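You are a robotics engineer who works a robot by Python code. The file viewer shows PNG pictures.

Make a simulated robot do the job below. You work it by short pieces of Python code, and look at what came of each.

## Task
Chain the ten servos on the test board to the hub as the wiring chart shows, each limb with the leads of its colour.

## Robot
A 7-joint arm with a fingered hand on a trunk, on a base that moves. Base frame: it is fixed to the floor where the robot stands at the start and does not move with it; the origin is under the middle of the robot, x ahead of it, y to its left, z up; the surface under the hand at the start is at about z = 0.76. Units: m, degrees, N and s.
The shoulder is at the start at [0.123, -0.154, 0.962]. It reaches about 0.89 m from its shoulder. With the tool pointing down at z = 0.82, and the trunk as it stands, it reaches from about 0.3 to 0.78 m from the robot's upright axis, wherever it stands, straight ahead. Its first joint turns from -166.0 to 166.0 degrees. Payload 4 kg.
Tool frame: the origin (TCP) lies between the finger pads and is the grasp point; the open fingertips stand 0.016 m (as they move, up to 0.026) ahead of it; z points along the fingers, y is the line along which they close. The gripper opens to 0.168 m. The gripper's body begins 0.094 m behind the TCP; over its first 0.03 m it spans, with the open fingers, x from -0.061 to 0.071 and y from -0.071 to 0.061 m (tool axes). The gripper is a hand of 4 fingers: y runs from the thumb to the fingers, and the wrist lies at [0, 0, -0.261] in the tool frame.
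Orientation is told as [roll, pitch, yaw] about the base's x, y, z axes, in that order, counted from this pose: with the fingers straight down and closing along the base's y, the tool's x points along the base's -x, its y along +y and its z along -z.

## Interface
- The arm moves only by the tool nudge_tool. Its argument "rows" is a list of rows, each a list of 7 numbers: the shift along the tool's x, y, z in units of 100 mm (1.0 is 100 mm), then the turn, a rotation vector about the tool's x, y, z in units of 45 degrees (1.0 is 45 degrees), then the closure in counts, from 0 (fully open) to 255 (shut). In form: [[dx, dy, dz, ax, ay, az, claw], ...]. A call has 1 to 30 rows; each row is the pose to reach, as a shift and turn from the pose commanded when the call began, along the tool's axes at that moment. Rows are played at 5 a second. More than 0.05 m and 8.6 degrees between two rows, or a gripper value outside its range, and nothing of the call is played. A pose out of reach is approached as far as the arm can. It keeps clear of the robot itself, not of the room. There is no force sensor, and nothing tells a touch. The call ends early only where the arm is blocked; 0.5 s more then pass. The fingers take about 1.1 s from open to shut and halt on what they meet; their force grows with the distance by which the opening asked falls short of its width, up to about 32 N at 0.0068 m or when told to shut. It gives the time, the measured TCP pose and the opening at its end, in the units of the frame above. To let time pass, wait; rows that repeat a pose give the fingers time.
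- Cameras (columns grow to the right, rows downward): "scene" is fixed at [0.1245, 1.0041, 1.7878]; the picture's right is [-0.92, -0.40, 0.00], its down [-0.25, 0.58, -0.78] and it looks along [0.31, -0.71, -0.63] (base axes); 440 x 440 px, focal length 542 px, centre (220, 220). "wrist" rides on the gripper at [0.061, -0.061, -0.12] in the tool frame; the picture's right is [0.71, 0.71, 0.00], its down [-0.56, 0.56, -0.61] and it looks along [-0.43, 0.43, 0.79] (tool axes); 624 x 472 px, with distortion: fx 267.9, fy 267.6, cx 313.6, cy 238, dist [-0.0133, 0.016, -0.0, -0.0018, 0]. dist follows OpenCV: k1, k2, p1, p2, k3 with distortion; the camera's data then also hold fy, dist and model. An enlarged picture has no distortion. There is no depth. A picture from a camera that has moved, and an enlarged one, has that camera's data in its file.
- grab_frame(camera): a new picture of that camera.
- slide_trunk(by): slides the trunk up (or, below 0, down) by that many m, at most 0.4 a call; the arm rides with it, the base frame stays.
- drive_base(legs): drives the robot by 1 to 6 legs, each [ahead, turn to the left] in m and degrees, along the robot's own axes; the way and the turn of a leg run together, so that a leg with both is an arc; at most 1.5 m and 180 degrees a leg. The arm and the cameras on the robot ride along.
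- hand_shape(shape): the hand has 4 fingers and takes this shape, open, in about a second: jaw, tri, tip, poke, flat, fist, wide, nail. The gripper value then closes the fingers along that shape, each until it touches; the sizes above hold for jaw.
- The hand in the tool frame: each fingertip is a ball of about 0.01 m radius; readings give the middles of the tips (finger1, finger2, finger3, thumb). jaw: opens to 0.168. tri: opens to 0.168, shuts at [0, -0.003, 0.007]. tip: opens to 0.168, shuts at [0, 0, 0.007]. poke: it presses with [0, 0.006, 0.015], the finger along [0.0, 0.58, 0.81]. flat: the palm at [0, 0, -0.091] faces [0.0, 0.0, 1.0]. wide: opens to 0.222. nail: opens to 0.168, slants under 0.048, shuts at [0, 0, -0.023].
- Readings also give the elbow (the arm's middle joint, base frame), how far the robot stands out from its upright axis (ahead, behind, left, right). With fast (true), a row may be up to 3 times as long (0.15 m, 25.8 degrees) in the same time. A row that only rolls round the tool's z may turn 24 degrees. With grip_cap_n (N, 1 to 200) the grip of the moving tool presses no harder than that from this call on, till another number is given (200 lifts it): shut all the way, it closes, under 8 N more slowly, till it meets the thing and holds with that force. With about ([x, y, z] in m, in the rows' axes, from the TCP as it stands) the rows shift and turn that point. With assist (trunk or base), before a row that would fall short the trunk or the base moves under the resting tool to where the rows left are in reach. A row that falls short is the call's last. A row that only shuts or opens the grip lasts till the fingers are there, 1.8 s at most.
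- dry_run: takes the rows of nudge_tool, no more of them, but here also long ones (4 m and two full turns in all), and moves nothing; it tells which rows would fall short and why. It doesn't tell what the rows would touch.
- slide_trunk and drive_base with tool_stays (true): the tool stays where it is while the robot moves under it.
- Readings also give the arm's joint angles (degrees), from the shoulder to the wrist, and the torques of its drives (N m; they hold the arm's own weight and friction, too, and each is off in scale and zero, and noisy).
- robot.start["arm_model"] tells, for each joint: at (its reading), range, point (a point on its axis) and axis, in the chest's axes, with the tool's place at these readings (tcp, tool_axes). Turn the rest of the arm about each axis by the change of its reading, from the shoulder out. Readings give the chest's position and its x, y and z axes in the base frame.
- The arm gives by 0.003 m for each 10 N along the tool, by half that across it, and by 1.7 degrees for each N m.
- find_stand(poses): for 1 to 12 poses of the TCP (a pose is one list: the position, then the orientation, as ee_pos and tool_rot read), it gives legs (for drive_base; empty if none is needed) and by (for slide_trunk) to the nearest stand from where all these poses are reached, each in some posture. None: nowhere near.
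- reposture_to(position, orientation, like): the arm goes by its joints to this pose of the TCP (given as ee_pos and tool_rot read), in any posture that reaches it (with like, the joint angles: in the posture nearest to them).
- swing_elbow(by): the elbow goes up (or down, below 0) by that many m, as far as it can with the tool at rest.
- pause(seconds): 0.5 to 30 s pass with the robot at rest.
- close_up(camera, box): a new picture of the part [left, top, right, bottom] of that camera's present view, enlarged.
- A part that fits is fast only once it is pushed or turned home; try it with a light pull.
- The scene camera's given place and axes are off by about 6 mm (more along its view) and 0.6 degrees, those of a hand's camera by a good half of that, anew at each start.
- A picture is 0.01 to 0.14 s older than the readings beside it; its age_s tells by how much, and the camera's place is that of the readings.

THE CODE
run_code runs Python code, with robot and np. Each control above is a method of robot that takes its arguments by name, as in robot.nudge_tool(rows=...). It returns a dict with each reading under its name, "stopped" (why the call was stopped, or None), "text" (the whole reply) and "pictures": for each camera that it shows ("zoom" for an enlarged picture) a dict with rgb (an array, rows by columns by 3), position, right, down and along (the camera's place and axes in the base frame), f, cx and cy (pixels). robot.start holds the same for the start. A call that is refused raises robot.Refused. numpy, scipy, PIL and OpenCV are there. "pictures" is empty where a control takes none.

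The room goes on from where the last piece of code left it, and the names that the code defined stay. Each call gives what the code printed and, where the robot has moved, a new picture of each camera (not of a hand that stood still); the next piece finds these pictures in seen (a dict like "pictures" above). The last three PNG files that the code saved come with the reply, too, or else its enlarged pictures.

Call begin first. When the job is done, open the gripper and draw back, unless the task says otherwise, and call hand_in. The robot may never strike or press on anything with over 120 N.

Request:
begin()

```text
The code runs in /workdir/runs/start0.
time: 0.0
ee_pos: [0.3818, -0.3095, 1.0805]
tool_rot: [0.0, -0.1, 0.0]
grip_width: 0.1682
shape: jaw
fingertips: [[0.0933, -0.0004, 0.0078], [0.0002, 0.093, 0.0071], [-0.0926, 0.0003, 0.0069], [-0.0003, -0.093, 0.007]]
joint angles: [67.7, -31.4, -3.5, 93.5, -21.2, 90.0, -105.0]
joint torques: [0.89, 1.0, -6.65, -7.88, -0.03, -0.03, -0.17]
elbow: [0.1362, -0.1626, 1.3041]
trunk travel left (down, up): [-0.526, 0.064]
robot x, y, heading: [0.0049, 0.0026, 0.2]
stands out: [0.487, 0.255, 0.267, 0.415]
chest position: [0.0001, 0.0, 1.0415]
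chest axes: [[1.0, 0.0, 0.0], [0.0, 1.0, 0.0001], [0.0, -0.0001, 1.0]]
at 0 s; pictures: scene, wrist
```

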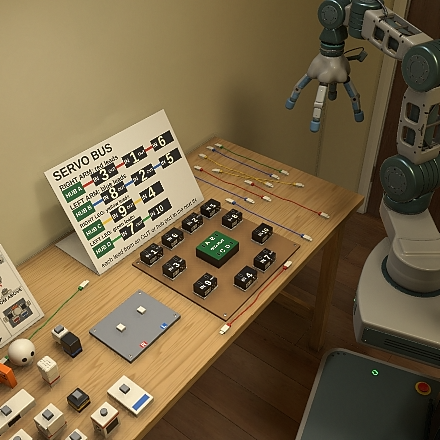

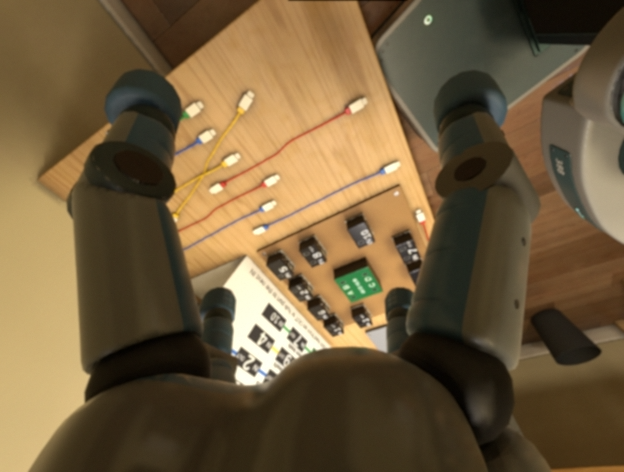

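```python
print(robot.start.keys())
for k,v in robot.start.items():
    if k!='pictures': print(k, v)
for k,v in robot.start['pictures'].items():
    print(k,{a:b for a,b in v.items() if a!='rgb'})
r=robot.close_up(camera='scene', box=[40,100,220,280])
r=robot.close_up(camera='scene', box=[130,180,310,360])
r=robot.close_up(camera='scene', box=[180,120,340,280])
```

```text
dict_keys(['stopped', 'text', 'time', 'ee_pos', 'tool_rot', 'grip_width', 'shape', 'fingertips', 'joint angles', 'joint torques', 'elbow', 'trunk travel left (down, up)', 'robot x, y, heading', 'stands out', 'chest position', 'chest axes', 'pictures', 'arm_model'])
stopped None
text time: 0.0
ee_pos: [0.3818, -0.3095, 1.0805]
tool_rot: [0.0, -0.1, 0.0]
grip_width: 0.1682
shape: jaw
fingertips: [[0.0933, -0.0004, 0.0078], [0.0002, 0.093, 0.0071], [-0.0926, 0.0003, 0.0069], [-0.0003, -0.093, 0.007]]
joint angles: [67.7, -31.4, -3.5, 93.5, -21.2, 90.0, -105.0]
joint torques: [0.89, 1.0, -6.65, -7.88, -0.03, -0.03, -0.17]
elbow: [0.1362, -0.1626, 1.3041]
trunk travel left (down, up): [-0.526, 0.064]
robot x, y, heading: [0.0049, 0.0026, 0.2]
stands out: [0.487, 0.255, 0.267, 0.415]
chest position: [0.0001, 0.0, 1.0415]
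chest axes: [[1.0, 0.0, 0.0], [0.0, 1.0, 0.0001], [0.0, -0.0001, 1.0]]
time 0.0
ee_pos [0.3818, -0.3095, 1.0805]
tool_rot [0.0, -0.1, 0.0]
grip_width 0.1682
shape jaw
fingertips [[0.0933, -0.0004, 0.0078], [0.0002, 0.093, 0.0071], [-0.0926, 0.0003, 0.0069], [-0.0003, -0.093, 0.007]]
joint angles [67.7, -31.4, -3.5, 93.5, -21.2, 90.0, -105.0]
joint torques [0.89, 1.0, -6.65, -7.88, -0.03, -0.03, -0.17]
elbow [0.1362, -0.1626, 1.3041]
trunk travel left (down, up) [-0.526, 0.064]
robot x, y, heading [0.0049, 0.0026, 0.2]
stands out [0.487, 0.255, 0.267, 0.415]
chest position [0.0001, 0.0, 1.0415]
chest axes [[1.0, 0.0, 0.0], [0.0, 1.0, 0.0001], [0.0, -0.0001, 1.0]]
arm_model {'at': [67.68, -31.41, -3.54, 93.54, -21.25, 89.99, -105.03], 'range': [[-164.0, 164.0], [-135.0, 135.0], [-84.0, 118.0], [2.0, 147.0], [-84.0, 84.0], [-115.0, 115.0], [-172.0, 172.0]], 'point': [[0.06, 0.0, -0.1597], [0.1231, -0.1535, -0.0797], [0.1231, -0.1535, 0.0001], [0.1389, -0.1651, 0.2641], [0.3095, -0.2902, 0.3], [0.3818, -0.3096, 0.3], [0.3818, -0.3097, 0.23]], 'axis': [[0.0, -0.0001, -1.0], [0.0, -0.0001, -1.0], [0.5915, 0.8063, -0.0001], [0.5915, 0.8063, -0.0001], [0.0, 0.0, -1.0], [0.2591, 0.9658, 0.0], [0.0, -0.0001, -1.0]], 'slides': [False, False, False, False, False, False, False], 'tcp': [0.3818, -0.3097, 0.0392], 'tool_axes': [[-1.0, -0.0002, 0.0], [-0.0002, 1.0, -0.0001], [0.0, -0.0001, -1.0]]}
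scene {'position': array([0.1245, 1.0041, 1.7878]), 'right': array([-0.9181, -0.3964,  0.    ]), 'down': array([-0.2499,  0.5787, -0.7763]), 'along': array([ 0.3077, -0.7127, -0.6304]), 'f': 542.2, 'cx': 220.0, 'cy': 220.0, 'age_s': 0.109}
wrist {'position': array([ 0.3208, -0.371 ,  1.2005]), 'right': array([-0.7059,  0.7083,  0.001 ]), 'down': array([0.5582, 0.5556, 0.6163]), 'along': array([ 0.4359,  0.4356, -0.7876]), 'f': 267.9, 'cx': 313.6, 'cy': 238.0, 'fy': 267.6, 'dist': array([-0.0133,  0.016 , -0.    , -0.0018,  0.    ]), 'model': 'radial', 'age_s': 0.052}
at 0 s; pictures: 002_zoom.png, 003_zoom.png, 004_zoom.png
```

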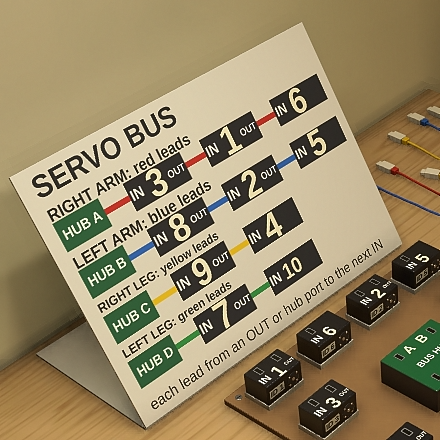

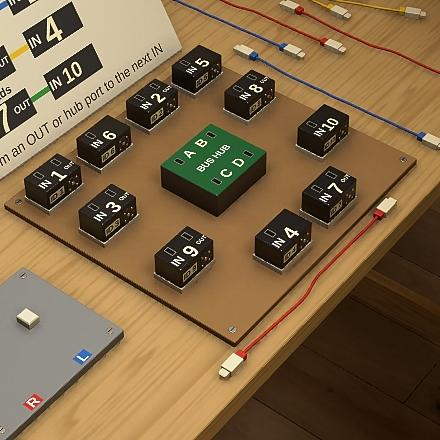

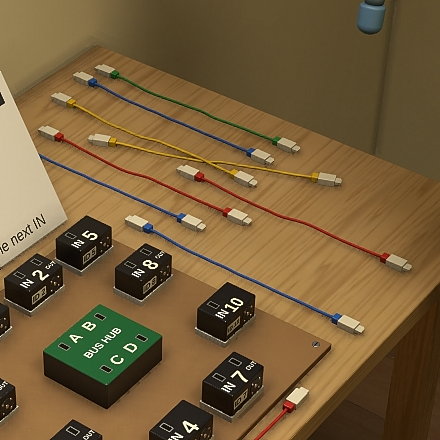

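```python
r=robot.close_up(camera='scene', box=[0,240,200,440])
r=robot.close_up(camera='scene', box=[135,220,225,310])
r=robot.close_up(camera='scene', box=[200,200,290,290])
print({a:b for a,b in r['pictures']['zoom'].items() if a!='rgb'})
```

```text
{'position': array([0.1245, 1.0041, 1.7878]), 'right': array([-0.9181, -0.3964,  0.    ]), 'down': array([-0.2499,  0.5787, -0.7763]), 'along': array([ 0.3077, -0.7127, -0.6304]), 'f': 2650.6, 'cx': 97.8, 'cy': 97.8, 'age_s': 0.109}
at 0 s; pictures: 005_zoom.png, 006_zoom.png, 007_zoom.png
```

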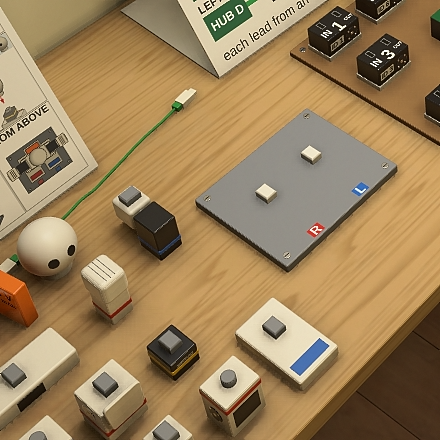

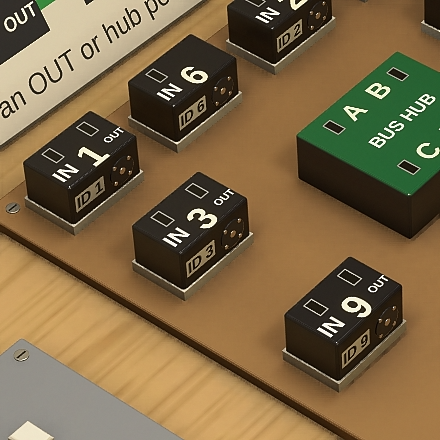

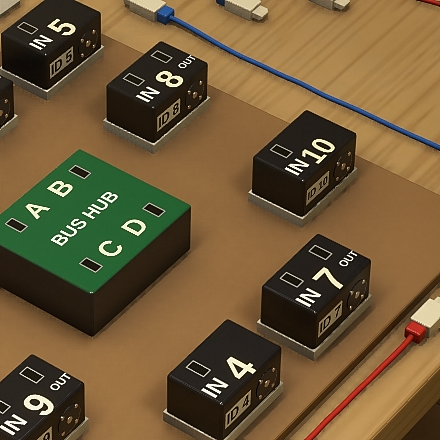

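```python
import numpy as np, cv2, time
from PIL import Image
from scipy.spatial.transform import Rotation as Rot
np.set_printoptions(precision=4,suppress=True,linewidth=160)
def ray(p,u,v):
    if 'dist' in p and p.get('dist') is not None:
        K=np.array([[p['f'],0,p['cx']],[0,p.get('fy',p['f']),p['cy']],[0,0,1]])
        x,y=cv2.undistortPoints(np.array([[[u,v]]],float),K,np.array(p['dist'],float))[0,0]
    else:
        x=(u-p['cx'])/p['f']; y=(v-p['cy'])/p['f']
    d=np.array(p['right'])*x+np.array(p['down'])*y+np.array(p['along'])
    return np.array(p['position']),d/np.linalg.norm(d)
def onz(p,u,v,z):
    o,d=ray(p,u,v); return o+d*(z-o[2])/d[2]
def proj(p,X):
    d=np.array(X)-p['position']; x=d@p['right']/(d@p['along']); y=d@p['down']/(d@p['along'])
    if 'dist' in p and p.get('dist') is not None:
        k1,k2,p1,p2,k3=p['dist']; r2=x*x+y*y; k=1+k1*r2+k2*r2*r2+k3*r2**3
        x,y=x*k+2*p1*x*y+p2*(r2+2*x*x), y*k+p1*(r2+2*y*y)+2*p2*x*y
    return np.array([p['cx']+p['f']*x,p['cy']+p.get('fy',p['f'])*y])
S0=robot.start['pictures']['scene']
for n,(u,v) in dict(tc=(214,137),tc2=(364,199),b1=(133,264),b2=(226,321),b3=(300,247),red1=(225,328),red2=(287,264),green=(83,286),hub=(215,245),blue1=(230,199),blue2=(307,238),g1=(219,145),g2=(285,172),chart1=(100,275),chart2=(204,201)).items():
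    print(n,onz(S0,u,v,0.76))
r=robot.close_up(camera='scene', box=[195,135,275,215])
r=robot.close_up(camera='scene', box=[260,160,340,240])
r=robot.close_up(camera='scene', box=[0,270,100,370])
```

```text
tc [ 0.84  -0.597  0.76 ]
tc2 [ 0.2504 -0.4347  0.76  ]
b1 [0.7689 0.1116 0.76  ]
b2 [0.4574 0.1961 0.76  ]
b3 [ 0.37   -0.1363  0.76  ]
red1 [0.4511 0.2171 0.76  ]
red2 [ 0.3824 -0.0553  0.76  ]
green [0.8466 0.2355 0.76  ]
hub [ 0.5945 -0.0486  0.76  ]
blue1 [ 0.6389 -0.267   0.76  ]
blue2 [ 0.3627 -0.1818  0.76  ]
g1 [ 0.8004 -0.5523  0.76  ]
g2 [ 0.5266 -0.4808  0.76  ]
chart1 [0.8282 0.1834 0.76  ]
chart2 [ 0.7099 -0.2249  0.76  ]
at 0 s; pictures: 008_zoom.png, 009_zoom.png, 010_zoom.png
```

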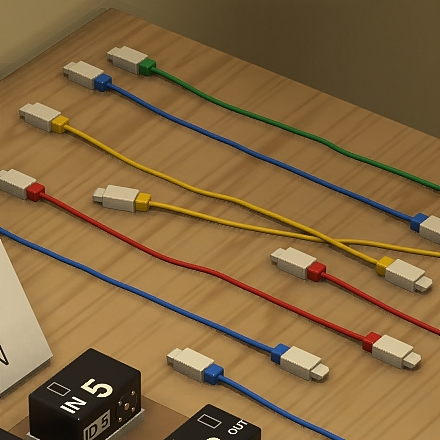

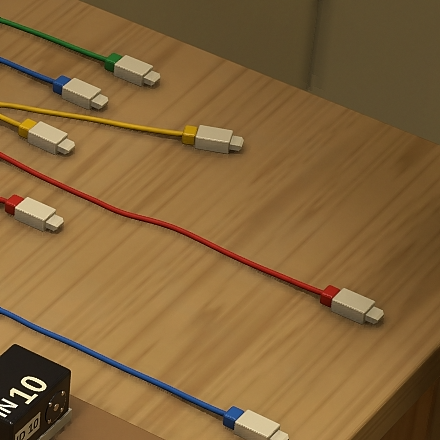

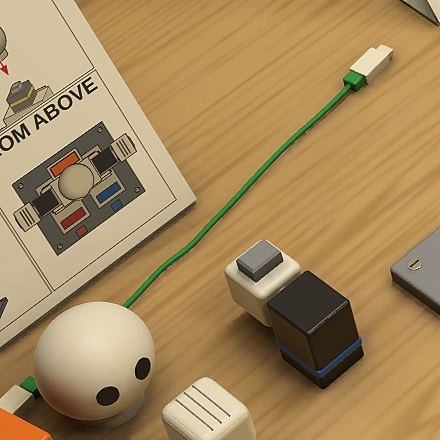

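```python
for s in ['tri','nail','poke','tip']:
    r=robot.hand_shape(shape=s)
    print(s,r['fingertips'],r['grip_width'],r['time'])
for c in [100,180,220,255]:
    r=robot.nudge_tool(rows=[[0,0,0,0,0,0,c]])
    print(c,r['fingertips'],r['grip_width'],r['time'],r['pictures'].keys())
print(r['text'])
r=robot.close_up(camera='scene', box=[250,0,400,150])
```

```text
tri [[0.0933, -0.0004, 0.0078], [0.0002, 0.093, 0.0071], [-0.0926, 0.0003, 0.0069], [-0.0003, -0.093, 0.007]] 0.1682 0.9
nail [[0.1197, 0.0004, -0.0093], [0.0002, 0.093, 0.0071], [-0.1206, 0.0002, -0.0081], [-0.0003, -0.093, 0.007]] 0.1682 1.8
poke [[0.0185, -0.0003, -0.0232], [-0.0001, 0.0187, -0.0236], [-0.0187, 0.0004, -0.0239], [-0.0001, 0.0053, 0.0055]] 0.0 3.4
tip [[0.1208, 0.0001, -0.0108], [-0.0005, 0.0913, 0.0072], [-0.1213, 0.0004, -0.0099], [-0.0006, -0.0922, 0.0078]] 0.1677 4.3
100 [[0.1238, 0.0, -0.0125], [0.0, 0.0569, 0.0056], [-0.1225, -0.0002, -0.0121], [0.0002, -0.0585, 0.0077]] 0.0968 6.0 dict_keys([])
180 [[0.1238, 0.0, -0.0125], [-0.0006, 0.0287, 0.0047], [-0.1225, -0.0002, -0.0121], [0.0003, -0.0313, 0.0057]] 0.0474 7.5 dict_keys([])
220 [[0.1235, -0.0006, -0.0134], [-0.0004, 0.0199, 0.0071], [-0.1238, 0.0002, -0.0131], [-0.0007, -0.0202, 0.0066]] 0.0225 8.9 dict_keys([])
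255 [[0.1224, 0.0, -0.0115], [-0.0004, 0.0072, 0.0071], [-0.1228, 0.0001, -0.012], [-0.0008, -0.0056, 0.0059]] 0.0 10.2 dict_keys([])
time: 10.2
ee_pos: [0.3818, -0.3095, 1.0805]
tool_rot: [0.0, -0.1, 0.0]
grip_width: 0.0
shape: tip
fingertips: [[0.1224, 0.0, -0.0115], [-0.0004, 0.0072, 0.0071], [-0.1228, 0.0001, -0.012], [-0.0008, -0.0056, 0.0059]]
joint angles: [67.7, -31.4, -3.5, 93.5, -21.2, 90.0, -105.0]
joint torques: [0.92, 0.86, -6.54, -7.68, -0.06, 0.01, -0.13]
elbow: [0.1362, -0.1626, 1.3041]
joints allow a turn about the tool's z of: [360.0, -100.0]
trunk travel left (down, up): [-0.526, 0.064]
robot x, y, heading: [0.0049, 0.0026, 0.2]
stands out: [0.518, 0.255, 0.267, 0.394]
chest position: [0.0001, 0.0, 1.0415]
chest axes: [[1.0, 0.0, 0.0], [0.0, 1.0, 0.0001], [0.0, -0.0001, 1.0]]
at 10 s; pictures: scene, wrist, 019_zoom.png
```

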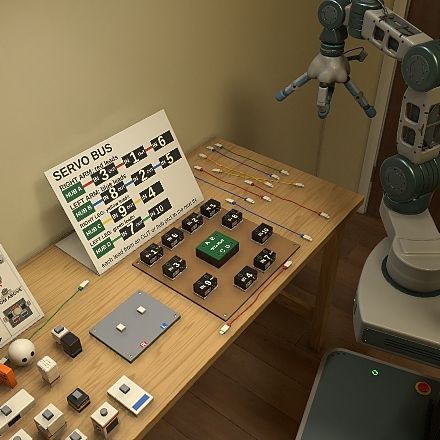

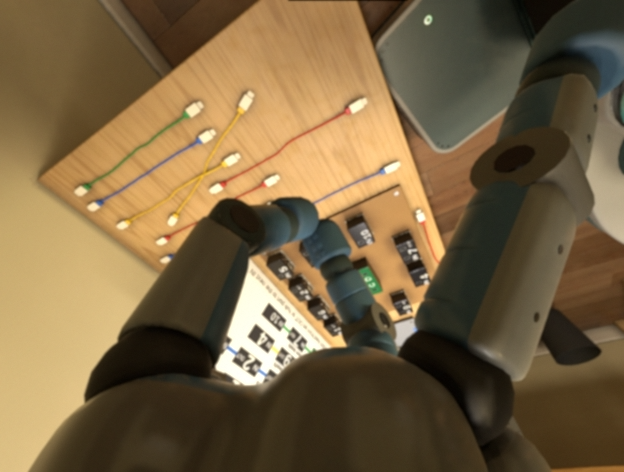

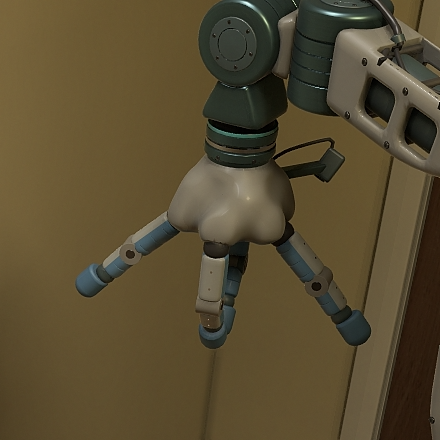

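```python
import datetime; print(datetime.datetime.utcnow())
def savez(cam,box,name):
    r=robot.close_up(camera=cam, box=box); p=r['pictures']['zoom']; return p
ims=[]
for s in ['tri','nail','jaw']:
    r=robot.hand_shape(shape=s)
    for c in [150,190,220,240,255]:
        r=robot.nudge_tool(rows=[[0,0,0,0,0,0,c]])
        print(s,c,r['fingertips'],r['grip_width'],r['time'])
        if c in (220,):
            ims.append(savez('scene',[275,50,375,150],'')['rgb'])
            ims.append(robot.grab_frame(camera='wrist')['pictures']['wrist']['rgb'])
for s in ['fist','flat','wide']:
    r=robot.hand_shape(shape=s)
    print(s,r['fingertips'],r['grip_width'],r['time'])
    for c in [128,220,255]:
        r=robot.nudge_tool(rows=[[0,0,0,0,0,0,c]])
        print(s,c,r['fingertips'],r['grip_width'],r['time'])
r=robot.hand_shape(shape='tip')
Image.fromarray(np.hstack(ims[0::2])).save('a.png')
Image.fromarray(np.hstack(ims[1::2])).save('b.png')
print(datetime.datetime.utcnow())
```

```text
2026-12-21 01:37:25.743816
tri 150 [[0.0432, 0.0004, 0.0064], [-0.0005, 0.0426, 0.0063], [-0.0441, -0.0003, 0.0063], [0.0005, -0.0428, 0.0076]] 0.0676 13.4
tri 190 [[0.0291, 0.0, 0.0075], [0.0002, 0.03, 0.0062], [-0.0293, -0.0004, 0.0069], [-0.0002, -0.03, 0.0056]] 0.0425 14.7
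tri 220 [[0.0115, -0.0003, 0.002], [-0.0003, 0.0113, 0.0021], [-0.0119, 0.0002, 0.0017], [-0.0003, -0.0135, 0.0028]] 0.0223 16.0
tri 240 [[0.0115, -0.0001, 0.0042], [0.0003, 0.0102, 0.0036], [-0.0111, 0.0005, 0.0041], [-0.0004, -0.0109, 0.0034]] 0.0126 17.5
tri 255 [[0.0094, 0.0002, 0.0071], [0.0, 0.0095, 0.0077], [-0.01, -0.0003, 0.0071], [-0.0002, -0.0094, 0.0072]] 0.0002 18.4
nail 150 [[0.1237, -0.0005, -0.0128], [0.0001, 0.0437, 0.0038], [-0.1239, -0.001, -0.013], [-0.0009, -0.0438, 0.0034]] 0.0691 21.4
nail 190 [[0.1239, 0.0001, -0.0121], [0.0005, 0.0285, -0.0248], [-0.1242, -0.0005, -0.0116], [-0.0003, -0.0303, -0.023]] 0.0415 22.8
nail 220 [[0.1233, 0.0, -0.0119], [-0.0001, 0.0187, -0.0238], [-0.1228, 0.0007, -0.0129], [-0.0001, -0.0195, -0.0237]] 0.0218 24.1
nail 240 [[0.1233, 0.0, -0.0119], [-0.0007, 0.0142, -0.0235], [-0.1228, 0.0007, -0.0129], [-0.0002, -0.0138, -0.0243]] 0.0094 25.1
nail 255 [[0.1205, -0.001, -0.0103], [0.0002, 0.0065, -0.0252], [-0.1208, 0.0, -0.0103], [0.0003, -0.0061, -0.0253]] 0.0 26.1
jaw 150 [[0.0443, -0.0003, 0.0049], [0.0, 0.0431, 0.0071], [-0.0443, 0.0002, 0.0054], [-0.0004, -0.042, 0.0057]] 0.069 29.1
jaw 190 [[0.029, 0.0, 0.0054], [0.0001, 0.0296, 0.0064], [-0.0292, 0.0002, 0.0058], [-0.0003, -0.0311, 0.006]] 0.0443 30.4
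jaw 220 [[0.02, 0.0001, 0.0069], [-0.0004, 0.0211, 0.007], [-0.0203, -0.0004, 0.007], [-0.0004, -0.0212, 0.0063]] 0.022 31.4
jaw 240 [[0.0133, -0.0004, 0.0058], [0.0, 0.0132, 0.0059], [-0.0139, -0.0003, 0.0059], [0.0002, -0.0139, 0.0061]] 0.0107 32.4
jaw 255 [[0.0107, 0.0003, 0.0078], [-0.0005, 0.0099, 0.0089], [-0.0105, 0.0, 0.0077], [0.0001, -0.0101, 0.0081]] 0.0 33.2
fist [[0.0057, -0.0002, 0.0069], [-0.0001, 0.0172, 0.012], [-0.0062, 0.0004, 0.0069], [0.0007, 0.0115, -0.0043]] 0.0 34.9
fist 128 [[0.0067, -0.0003, 0.0024], [0.0003, 0.0169, 0.0087], [-0.0063, -0.0006, 0.0018], [-0.0004, 0.0115, -0.01]] 0.0 40.4
fist 220 [[0.0067, -0.0003, 0.0024], [0.0003, 0.0169, 0.0087], [-0.0063, -0.0006, 0.0018], [-0.0004, 0.0115, -0.01]] 0.0 45.9
fist 255 [[0.0067, -0.0003, 0.0024], [0.0003, 0.0169, 0.0087], [-0.0063, 0.0, 0.0006], [-0.0004, 0.0115, -0.01]] 0.0 46.5
flat [[0.0219, -0.0002, 0.0165], [0.0005, 0.0311, 0.0165], [-0.0217, -0.0007, 0.0158], [0.0001, 0.0208, -0.003]] 0.1603 47.5
flat 128 [[0.0237, -0.0003, 0.0168], [-0.0011, 0.0365, 0.0175], [-0.0264, -0.0006, 0.017], [0.0009, 0.0253, -0.0062]] 0.1603 52.6
flat 220 [[0.0237, -0.0003, 0.0168], [-0.0011, 0.0365, 0.0175], [-0.0264, -0.0006, 0.017], [0.0009, 0.0253, -0.0062]] 0.1603 57.9
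flat 255 [[0.0237, -0.0003, 0.0168], [-0.0011, 0.0365, 0.0175], [-0.0264, -0.0006, 0.017], [0.0009, 0.0253, -0.0062]] 0.1603 63.0
wide [[0.116, 0.0004, -0.0075], [-0.0009, 0.1189, -0.0087], [-0.116, -0.0002, -0.0067], [0.0006, -0.1143, -0.0048]] 0.2207 64.0
wide 128 [[0.0617, 0.0002, 0.007], [-0.0003, 0.0631, 0.0066], [-0.0624, -0.0005, 0.0074], [0.0002, -0.0636, 0.0069]] 0.1076 66.2
wide 220 [[0.0225, -0.0006, 0.0063], [0.0003, 0.023, 0.0054], [-0.0228, 0.0001, 0.006], [0.0003, -0.0238, 0.0058]] 0.0307 68.3
wide 255 [[0.0093, -0.0005, 0.0072], [0.0002, 0.0099, 0.0071], [-0.0087, -0.0001, 0.008], [-0.0003, -0.0088, 0.0071]] 0.0002 70.2
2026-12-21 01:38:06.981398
at 71 s; pictures: scene, wrist, a.png, b.png
```

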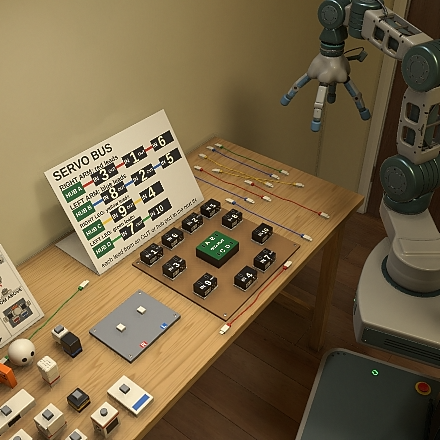

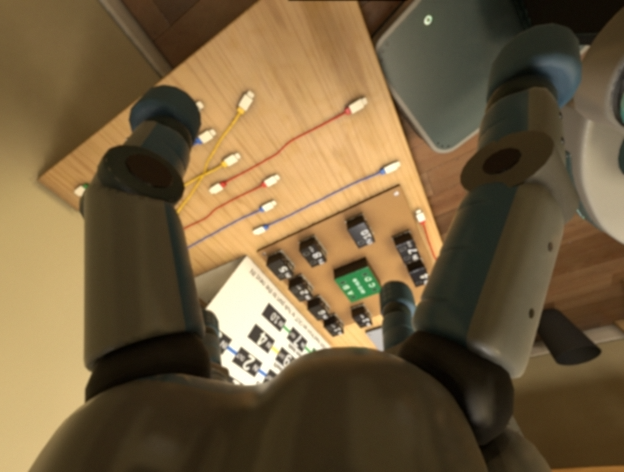

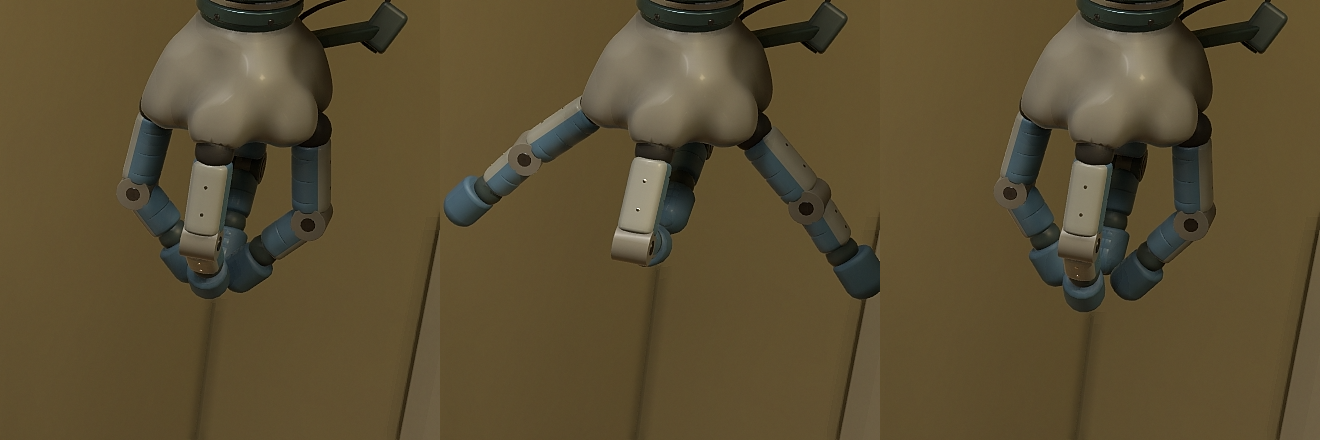

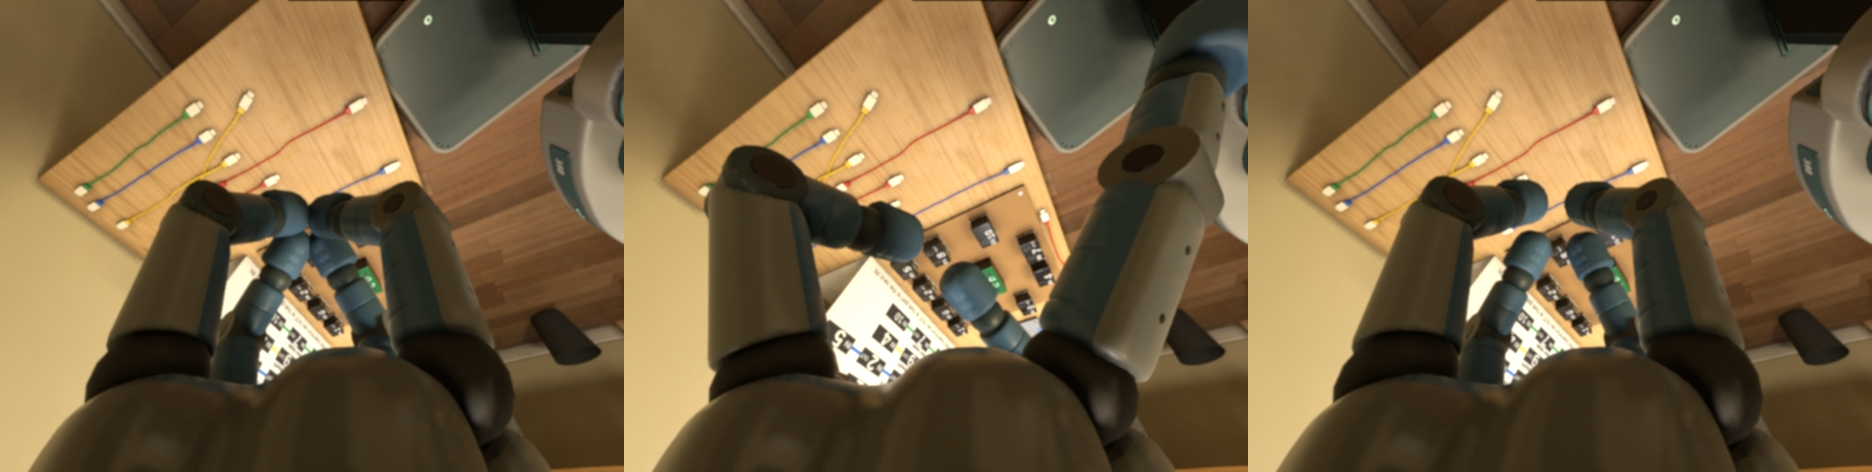

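```python
D0=np.diag([-1.,1,-1])
def RM(rpy): return Rot.from_euler('xyz',rpy,degrees=True).as_matrix()@D0
def RPY(R): return Rot.from_matrix(R@D0).as_euler('xyz',degrees=True)
class St: pass
st=St(); st.claw=0
def upd(r):
    st.r=r; st.p=np.array(r['ee_pos']); st.R=RM(r['tool_rot']); st.tips=np.array(r['fingertips']); st.w=r['grip_width']
def sync():
    r=robot.pause(seconds=0.5); upd(r); st.cp=st.p.copy(); st.cR=st.R.copy(); return r
def mkrows(way,step=0.03,astep=7.5):
    # way: list of (pos,R,claw)
    out=[]; p0,R0,c0=st.cp,st.cR,st.claw
    for w in way:
        p,R,c=w[:3]; s=w[3] if len(w)>3 else step
        p=p0 if p is None else np.array(p,float); R=R0 if R is None else R; c=c0 if c is None else c
        rv=Rot.from_matrix(R0.T@R).as_rotvec()
        n=int(max(1,np.ceil(np.linalg.norm(p-p0)/s-1e-6),np.ceil(np.degrees(np.linalg.norm(rv))/astep-1e-6)))
        for i in range(1,n+1):
            t=i/n; out.append((p0+(p-p0)*t,R0@Rot.from_rotvec(rv*t).as_matrix(),c0+(c-c0)*t))
        p0,R0,c0=p,R,c
    return out
def torows(ps):
    return [list(map(float,np.r_[st.cR.T@(p-st.cp)/0.1,np.degrees(Rot.from_matrix(st.cR.T@R).as_rotvec())/45,round(c)])) for p,R,c in ps]
def path(way,step=0.03,astep=7.5,verbose=False,**kw):
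    ps=mkrows(way,step,astep)
    while ps:
        ch,ps=ps[:30],ps[30:]
        r=robot.nudge_tool(rows=torows(ch),**kw); upd(r)
        st.cp,st.cR,st.claw=ch[-1][0].copy(),ch[-1][1].copy(),ch[-1][2]
        e=st.p-st.cp; ea=np.degrees(np.linalg.norm(Rot.from_matrix(st.cR.T@st.R).as_rotvec()))
        if r['stopped'] or np.linalg.norm(e)>0.012 or ea>4:
            print('STOP/short:',r['stopped'],e,ea); print(r['text'])
            st.cp=st.p.copy(); st.cR=st.R.copy()
            raise RuntimeError('stopped')
    if verbose: print('at',st.p,RPY(st.R),'err',e*1000,round(ea,2),'w',st.w,'q',r['joint angles'])
    return r
def go(p=None,R=None,c=None,**kw): return path([(p,R,c)],**kw)
def grip(c,cap=None):
    kw={} if cap is None else dict(grip_cap_n=cap)
    r=robot.nudge_tool(rows=[[0,0,0,0,0,0,c]],**kw); upd(r); st.claw=c; return r
def shape(s):
    r=robot.hand_shape(shape=s); upd(r); st.claw=0; return r
def dry(way):
    ps=[(np.array(p,float),R,0) for p,R in way]
    return robot.dry_run(rows=torows(ps))['text']
def grab(c='wrist'): return robot.grab_frame(camera=c)['pictures'][c]
def zoom(c,box): return robot.close_up(camera=c,box=[int(round(b)) for b in box])['pictures']['zoom']
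def zoomat(c,p,X,half):
    u,v=proj(p,X); H,W=p['rgb'].shape[:2]
    hw=half*W/H
    u=np.clip(u,hw,W-hw); v=np.clip(v,half,H-half)
    return zoom(c,[u-hw,v-half,u+hw,v+half])
def save(im,n): Image.fromarray(im['rgb'] if isinstance(im,dict) else im).save(n)
sync()
W0=robot.start['pictures']['wrist']
for n,(u,v) in dict(red=(357,104),blue=(391,167),yel=(247,100),green=(194,108),blue2=(206,136),yel2=(232,160),red2=(272,181),blue3=(268,206),red3=(216,188),blue4=(260,230)).items():
    print(n,onz(W0,u,v,0.765))
go([0.37,-0.34,0.90],RM([0,0,0]),0,verbose=True)
w=grab()
```

```text
red [ 0.3369 -0.263   0.765 ]
blue [ 0.3587 -0.1452  0.765 ]
yel [ 0.4479 -0.3818  0.765 ]
green [ 0.5127 -0.4313  0.765 ]
blue2 [ 0.5363 -0.3969  0.765 ]
yel2 [ 0.5404 -0.345   0.765 ]
red2 [ 0.5229 -0.2728  0.765 ]
blue3 [ 0.5681 -0.2453  0.765 ]
red3 [ 0.6046 -0.3354  0.765 ]
blue4 [ 0.6235 -0.2212  0.765 ]
at [ 0.3698 -0.3401  0.9019] [ 0.1 -0.1  0. ] err [-0.2 -0.1  1.9] 0.14 w 0.1677 q [79.0, -46.5, 8.4, 116.4, -0.1, 55.3, -122.4]
at 74 s; pictures: scene, wrist
```

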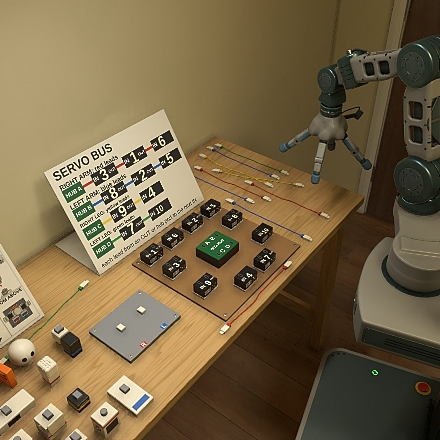

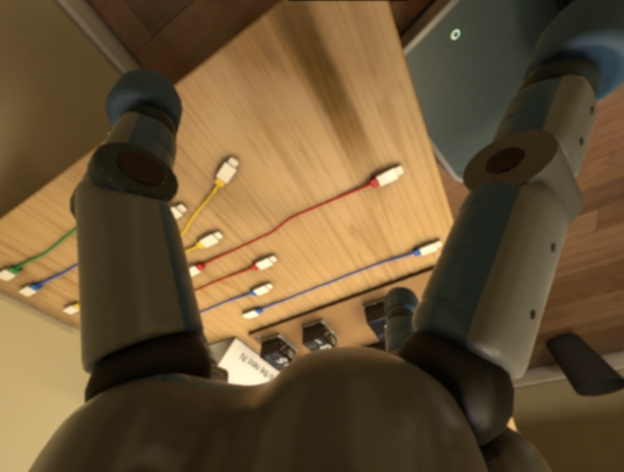

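```python
def tri(obs):
    A=np.zeros((3,3));b=np.zeros(3)
    for p,u,v in obs:
        o,d=ray(p,u,v); M=np.eye(3)-np.outer(d,d); A+=M; b+=M@o
    X=np.linalg.solve(A,b)
    return X,[np.round(proj(p,X)-[u,v],1) for p,u,v in obs]
X=onz(w,390,175,0.765); print(X, tri([(w,390,175),(W0,357,104)]))
go([X[0],X[1],0.795],RM([0,0,0]),0,verbose=True)
w1=grab(); z1=zoomat('wrist',w1,X,45)
go([X[0],X[1],0.795],RM([0,0,-75]),0,verbose=True)
w2=grab(); z2=zoomat('wrist',w2,X,45)
go([X[0],X[1],0.795],RM([0,0,-150]),0,verbose=True)
w3=grab(); z3=zoomat('wrist',w3,X,45)
```

```text
[ 0.3356 -0.2627  0.765 ] (array([ 0.3362, -0.2629,  0.7649]), [array([-0.6,  0.3]), array([ 0.4, -0.3])])
at [ 0.3353 -0.2638  0.7959] [-0.1 -0.1 -0. ] err [-0.3081 -1.0727  0.9   ] 0.14 w 0.1677 q [77.3, -54.3, 12.3, 139.0, 0.1, 28.7, -113.0]
at [ 0.3351 -0.2638  0.7958] [ -0.3  -0.1 -75.1] err [-0.5081 -1.0727  0.8   ] 0.33 w 0.1677 q [80.1, -58.4, 13.3, 137.5, 0.4, 29.3, -36.8]
at [ 0.3363 -0.2626  0.7948] [   0.    -0.1 -150. ] err [ 0.6919  0.1273 -0.2   ] 0.1 w 0.1677 q [78.3, -55.9, 12.7, 138.6, 0.1, 28.8, 37.7]
at 80 s; pictures: scene, wrist, 065_zoom.png, 068_zoom.png, 071_zoom.png
```

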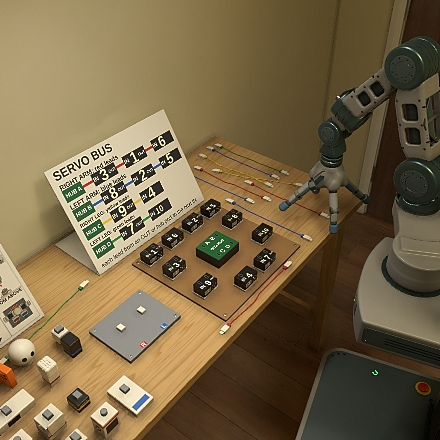

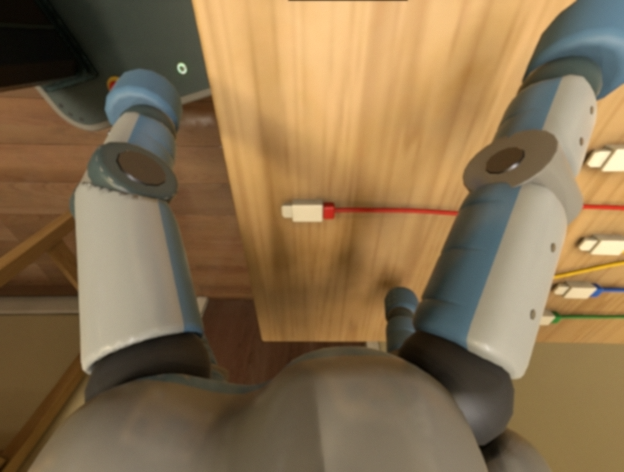

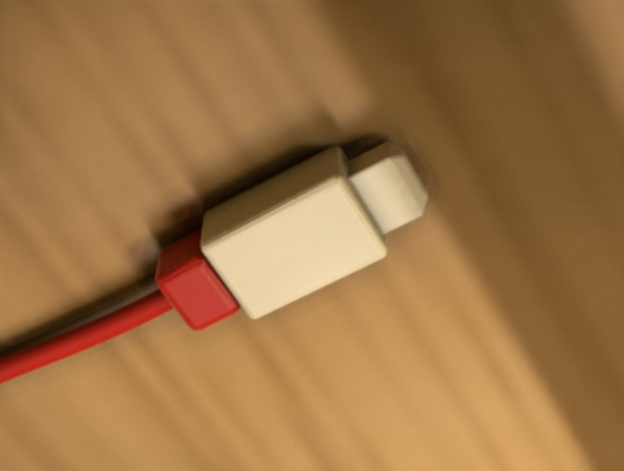

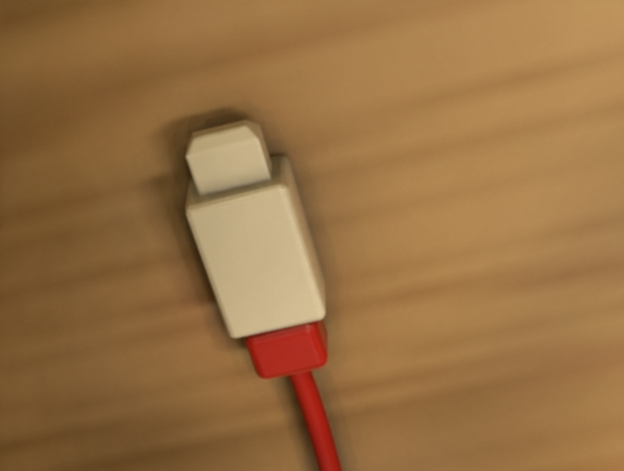

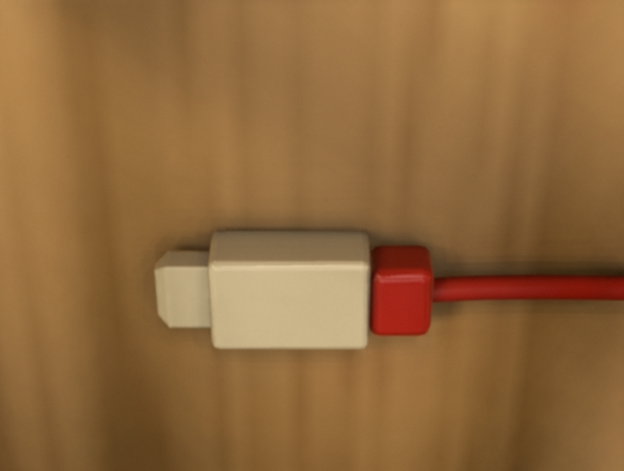

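```python
C=[tri([(z1,*a),(z2,*b),(z3,*c)]) for a,b,c in [((343,177),(187,209),(213,348)),((386,254),(282,184),(210,265)),((254,319),(325,318),(368,265)),((203,247),(233,338),(367,348))]]
for c in C: print(c)
P=np.array([c[0] for c in C]); print([np.linalg.norm(P[i]-P[(i+1)%4]) for i in range(4)])
zt=P[:,2].mean()
for n,uv,z in [('fn',(210,265),zt),('rn',(368,265),zt),('ff',(213,348),zt),('bottom',(212,232),zt-0.008),('bottom',(212,232),zt-0.010),('tip',(155,290),zt-0.003),('nose n',(190,267),zt-0.002),('nose f',(190,327),zt-0.002),('nose nb',(190,251),zt-0.007),('boot',(431,274),zt-0.001),('bootf',(431,333),zt-0.001),('c1',(500,277),zt-0.006),('c2',(500,299),zt-0.006)]:
    print(n,onz(z3,*uv,z))
print({a:b for a,b in z3.items() if a!='rgb'})
print(onz(S0,326,215,0.765))
```

```text
(array([ 0.3217, -0.2699,  0.775 ]), [array([  9.5, -11. ]), array([10.9,  4.6]), array([5.4, 6.2])])
(array([ 0.325 , -0.259 ,  0.7746]), [array([ 11.3, -12.8]), array([12.4,  7. ]), array([6.3, 6.7])])
(array([ 0.3427, -0.2637,  0.7748]), [array([  8.4, -10.2]), array([9.5, 4.1]), array([5.7, 6.8])])
(array([ 0.3397, -0.2749,  0.7748]), [array([  8. , -10.5]), array([9.5, 4.2]), array([4.5, 6.1])])
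[np.float64(0.01137358876335317), np.float64(0.018363390688943198), np.float64(0.011601372635364296), np.float64(0.018604528674296964)]
fn [ 0.3246 -0.2578  0.7748]
rn [ 0.3423 -0.2626  0.7748]
ff [ 0.3213 -0.269   0.7748]
bottom [ 0.3242 -0.258   0.7668]
bottom [ 0.3238 -0.259   0.7648]
tip [ 0.3164 -0.2611  0.7718]
nose n [ 0.3217 -0.2586  0.7728]
nose f [ 0.319  -0.2666  0.7728]
nose nb [ 0.3211 -0.2592  0.7678]
boot [ 0.349  -0.2663  0.7738]
bootf [ 0.3472 -0.2744  0.7738]
c1 [ 0.3566 -0.272   0.7688]
c2 [ 0.3561 -0.2751  0.7688]
{'position': array([ 0.3595, -0.1798,  0.9147]), 'right': array([ 0.9652, -0.2614, -0.002 ]), 'down': array([-0.2047, -0.7607,  0.616 ]), 'along': array([-0.1626, -0.5942, -0.7878]), 'f': 1397.7, 'cx': 322.2, 'cy': 434.5, 'age_s': 0.036}
[ 0.3387 -0.3014  0.765 ]
at 80 s; pictures: none, as the robot has not moved
```

```python
def shot(box=None):
    r=robot.grab_frame(camera='wrist') if box is None else robot.close_up(camera='wrist',box=[int(round(b)) for b in box])
    p=r['pictures']['wrist' if box is None else 'zoom']
    p=dict(p); p['tp']=st.p.copy(); p['tR']=st.R.copy(); return p
go([0.40,-0.22,0.90],RM([0,0,-105]),0)
cal=[]
for pos,yaw in [([0.57,-0.03,0.87],-105),([0.57,-0.03,0.87],-150),([0.57,-0.03,0.87],-60),([0.57,-0.03,0.87],-15),([0.57,-0.03,0.87],30),([0.57,-0.03,0.87],75)]:
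    go(pos,RM([0,0,yaw]),0,verbose=True)
    robot.pause(seconds=0.5); upd(robot.pause(seconds=0.5))
    cal.append(shot([175,70,455,282]))
Image.fromarray(np.vstack([np.hstack([c['rgb'] for c in cal[:3]]),np.hstack([c['rgb'] for c in cal[3:]])])).save('a.png')
```

```text
at [ 0.5698 -0.0302  0.8692] [  -0.2   -0.1 -105. ] err [-0.2 -0.2 -0.8] 0.22 w 0.1677 q [45.2, -57.7, 25.8, 98.7, 0.0, 55.7, 27.7]
at [ 0.5715 -0.0288  0.8705] [  -0.1   -0.2 -150.2] err [1.5 1.2 0.5] 0.3 w 0.1677 q [42.7, -54.8, 24.6, 100.2, -0.1, 55.4, 72.5]
at [ 0.57   -0.031   0.8701] [  0.1   0.2 -60. ] err [ 0.  -1.   0.1] 0.22 w 0.1677 q [48.3, -61.2, 27.1, 96.2, -0.3, 56.9, -16.8]
at [ 0.5701 -0.0301  0.8694] [  0.    0.3 -14.7] err [ 0.1 -0.1 -0.6] 0.42 w 0.1677 q [49.5, -62.8, 27.8, 95.1, -0.5, 57.3, -61.6]
at [ 0.5693 -0.0313  0.8694] [-0.1  0.1 30.2] err [-0.7 -1.3 -0.6] 0.25 w 0.1677 q [54.1, -68.2, 30.3, 91.4, 0.0, 58.4, -106.2]
at [ 0.5705 -0.0308  0.8699] [ 0.3  0.  75.4] err [ 0.5 -0.8 -0.1] 0.5 w 0.1677 q [54.6, -68.8, 30.7, 90.8, 0.0, 58.7, -151.0]
at 99 s; pictures: scene, wrist, a.png
```

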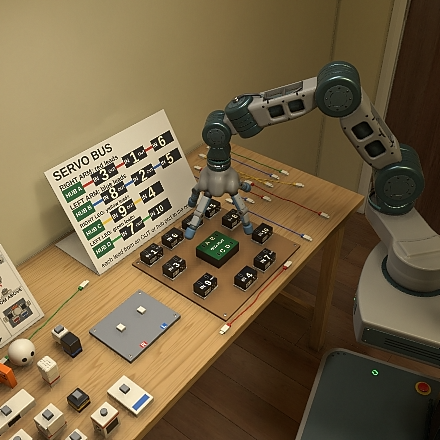

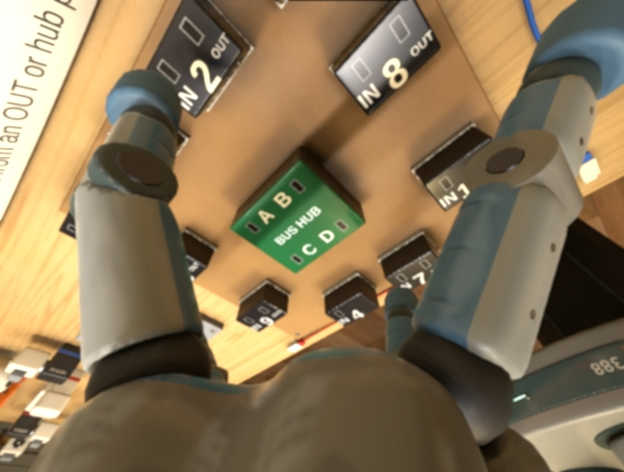

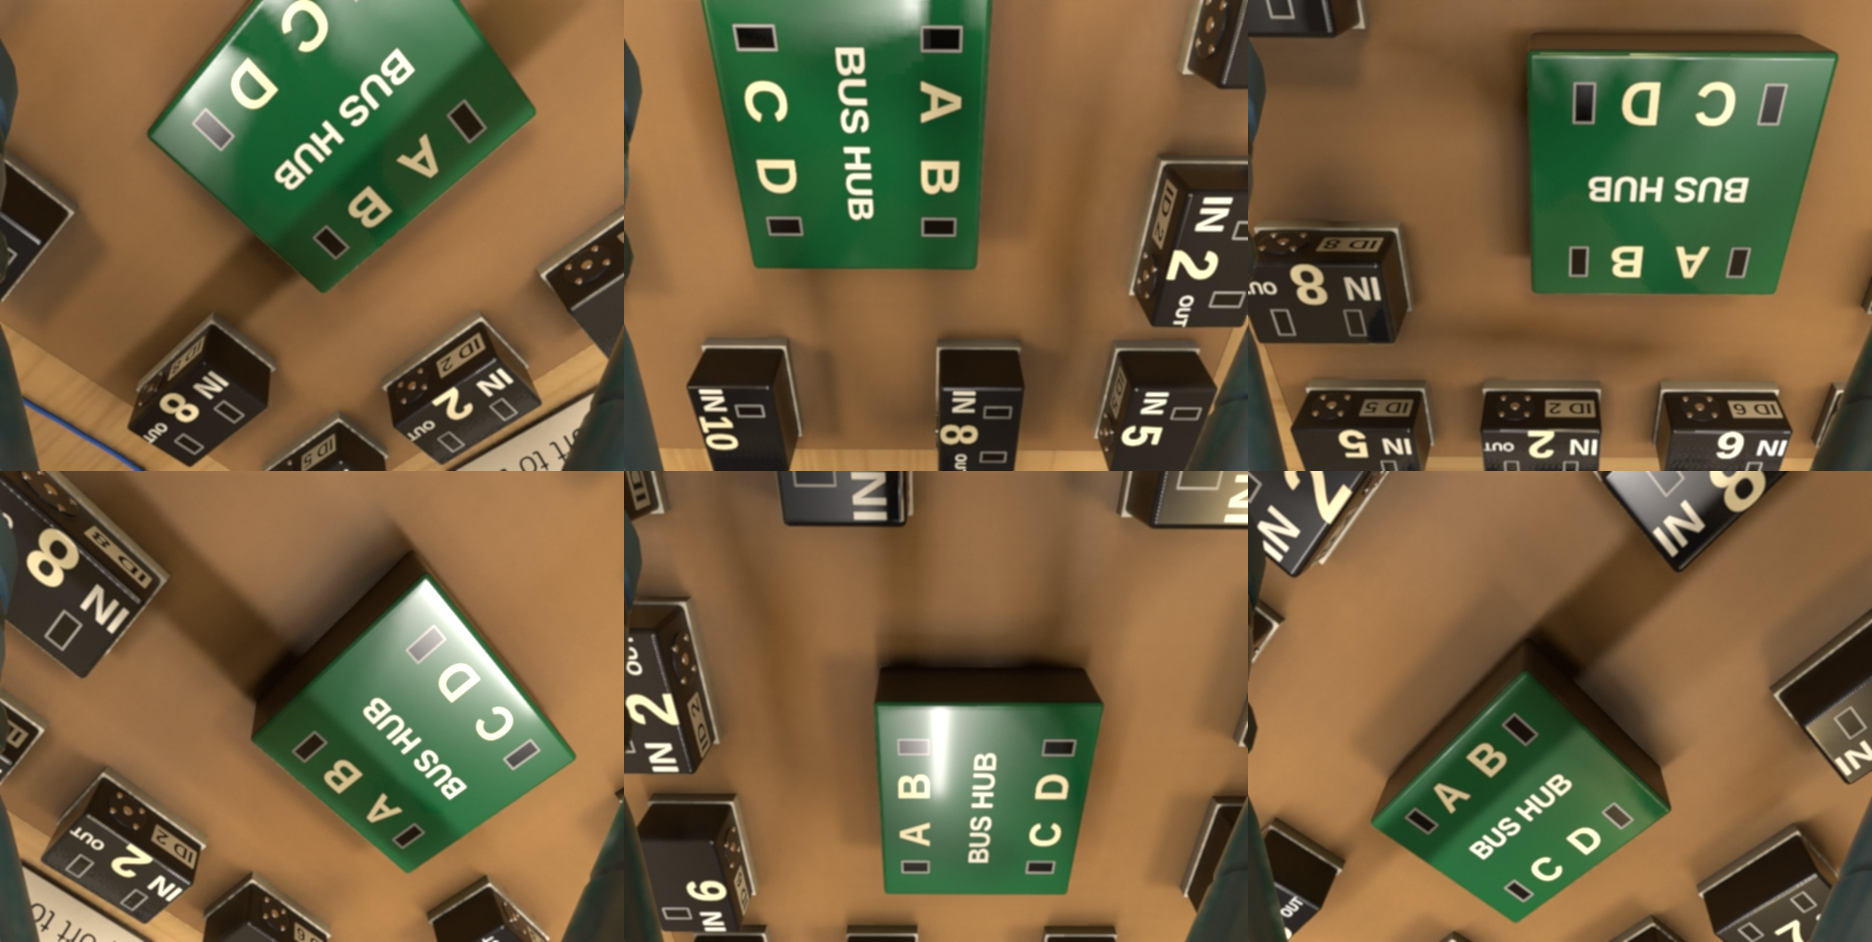

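```python
man={0:dict(D=(213,129),A=(467,121),B=(331,241)),1:dict(C=(755-624,38),A=(941-624,39),D=(784-624,226),B=(938-624,227)),2:dict(D=(1583-1248,103),C=(1772-1248,104),B=(1578-1248,261),A=(1738-1248,262)),3:dict(D=(426,644-472),C=(521,754-472),B=(310,746-472),A=(409,834-472)),4:dict(B=(913-624,747-472),D=(1059-624,747-472),A=(915-624,866-472),C=(1040-624,867-472)),5:dict(B=(1520-1248,729-472),A=(1421-1248,820-472),D=(1617-1248,816-472),C=(1518-1248,890-472))}
HP={}
for k in 'ABCD':
    HP[k],e=tri([(cal[i],*man[i][k]) for i in man if k in man[i]]); print(k,HP[k],np.array(e).ravel())
hc=np.mean(list(HP.values()),axis=0)
for off,rpy in [([0,0,0.06],[0,0,75]),([0,0,0.06],[0,20,30]),([0,0,0.065],[20,0,0]),([0,0,0.07],[0,-20,-15]),([0,0,0.07],[-20,0,-15]),([0,0,0.13],[0,0,-60]),([0,0,0.07],[20,0,-105]),([0,0,0.07],[-20,0,-105]),([0,0,0.07],[0,20,-105]),([0,0,0.05],[0,0,-150]),([0,0,0.05],[0,0,-105])]:
    go(hc+off,RM(rpy),0,verbose=True)
    upd(robot.pause(seconds=0.7))
    w=shot(); u,v=proj(w,hc)
    cal.append(shot([u-110,max(0,v-83),u+110,max(0,v-83)+166]))
Image.fromarray(np.vstack([np.hstack([cv2.resize(c['rgb'],(312,236)) for c in cal[5+4*i:9+4*i]]) for i in range(3)])).save('a.png')
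```

```text
A [0.5911 0.0273 0.8106] [ 4.3  3.6 10.4  0.6  5.2 -1.5  0.2 -1.3  3.5  1.4  7.5 -1.5]
B [ 0.5769 -0.0237  0.8111] [ 4.2  4.   8.5  1.2  6.4 -1.5  1.5 -1.9  4.7  0.9  8.1 -1.7]
C [0.5442 0.0403 0.8111] [11.7  0.3  6.8  0.7  0.3 -0.9  2.5  1.9  6.3 -0.9]
D [ 0.5296 -0.0106  0.8112] [ 5.6  3.6  8.3  1.2  8.3 -2.1  1.7 -1.9  4.1  2.1  8.1 -1.6]
at [0.5607 0.0089 0.8719] [ 0.1  0.2 75. ] err [0.2357 0.5796 0.8882] 0.22 w 0.1677 q [52.0, -71.3, 29.6, 92.4, 0.1, 58.2, -145.9]
at [0.5607 0.0078 0.8716] [ 0.1 20.1 29.7] err [ 0.2357 -0.5204  0.5882] 0.36 w 0.1677 q [36.7, -58.4, 42.2, 75.4, 19.2, 82.0, -116.5]
at [0.5618 0.0089 0.8755] [20.   0.2  0.2] err [ 1.3357  0.5796 -0.5118] 0.28 w 0.1677 q [54.2, -56.3, 30.0, 96.1, -31.3, 48.9, -63.3]
at [0.5618 0.0082 0.8803] [ -0.  -19.9 -15.1] err [ 1.3357 -0.1204 -0.7118] 0.14 w 0.1677 q [50.8, -81.9, 16.6, 114.0, 17.4, 34.0, -55.6]
at [0.5591 0.0077 0.8809] [-20.    0.4 -15. ] err [-1.3643 -0.6204 -0.1118] 0.4 w 0.1677 q [29.8, -61.0, 32.4, 90.8, 37.6, 67.5, -77.5]
at [0.5605 0.0087 0.941 ] [ -0.2  -0.1 -60.1] err [ 0.0357  0.3796 -0.0118] 0.25 w 0.1677 q [45.0, -63.4, 20.2, 91.4, 0.2, 68.5, -11.8]
at [0.5595 0.0067 0.8807] [  19.9    0.2 -105.1] err [-0.9643 -1.6204 -0.3118] 0.24 w 0.1677 q [48.0, -78.6, 14.9, 116.1, 16.9, 33.5, 34.4]
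at [0.5595 0.0069 0.8809] [ -20.2    0.2 -105. ] err [-0.9643 -1.4204 -0.1118] 0.28 w 0.1677 q [30.9, -34.4, 38.2, 80.5, -34.0, 78.6, 50.9]
at [0.5592 0.0066 0.881 ] [   0.1   20.  -105. ] err [-1.2643 -1.7204 -0.0118] 0.1 w 0.1677 q [52.9, -56.0, 23.1, 104.9, -26.1, 42.3, 37.7]
at [0.5599 0.0085 0.8617] [  -0.2   -0.2 -150.4] err [-0.5643  0.1796  0.6882] 0.49 w 0.1677 q [40.2, -57.3, 24.4, 102.4, -0.3, 53.4, 77.7]
at [0.5603 0.0069 0.8621] [  -0.2    0.  -104.9] err [-0.1643 -1.4204  1.0882] 0.22 w 0.1677 q [42.1, -59.6, 25.2, 101.3, 0.1, 53.6, 32.2]
at 123 s; pictures: scene, wrist, a.png
```

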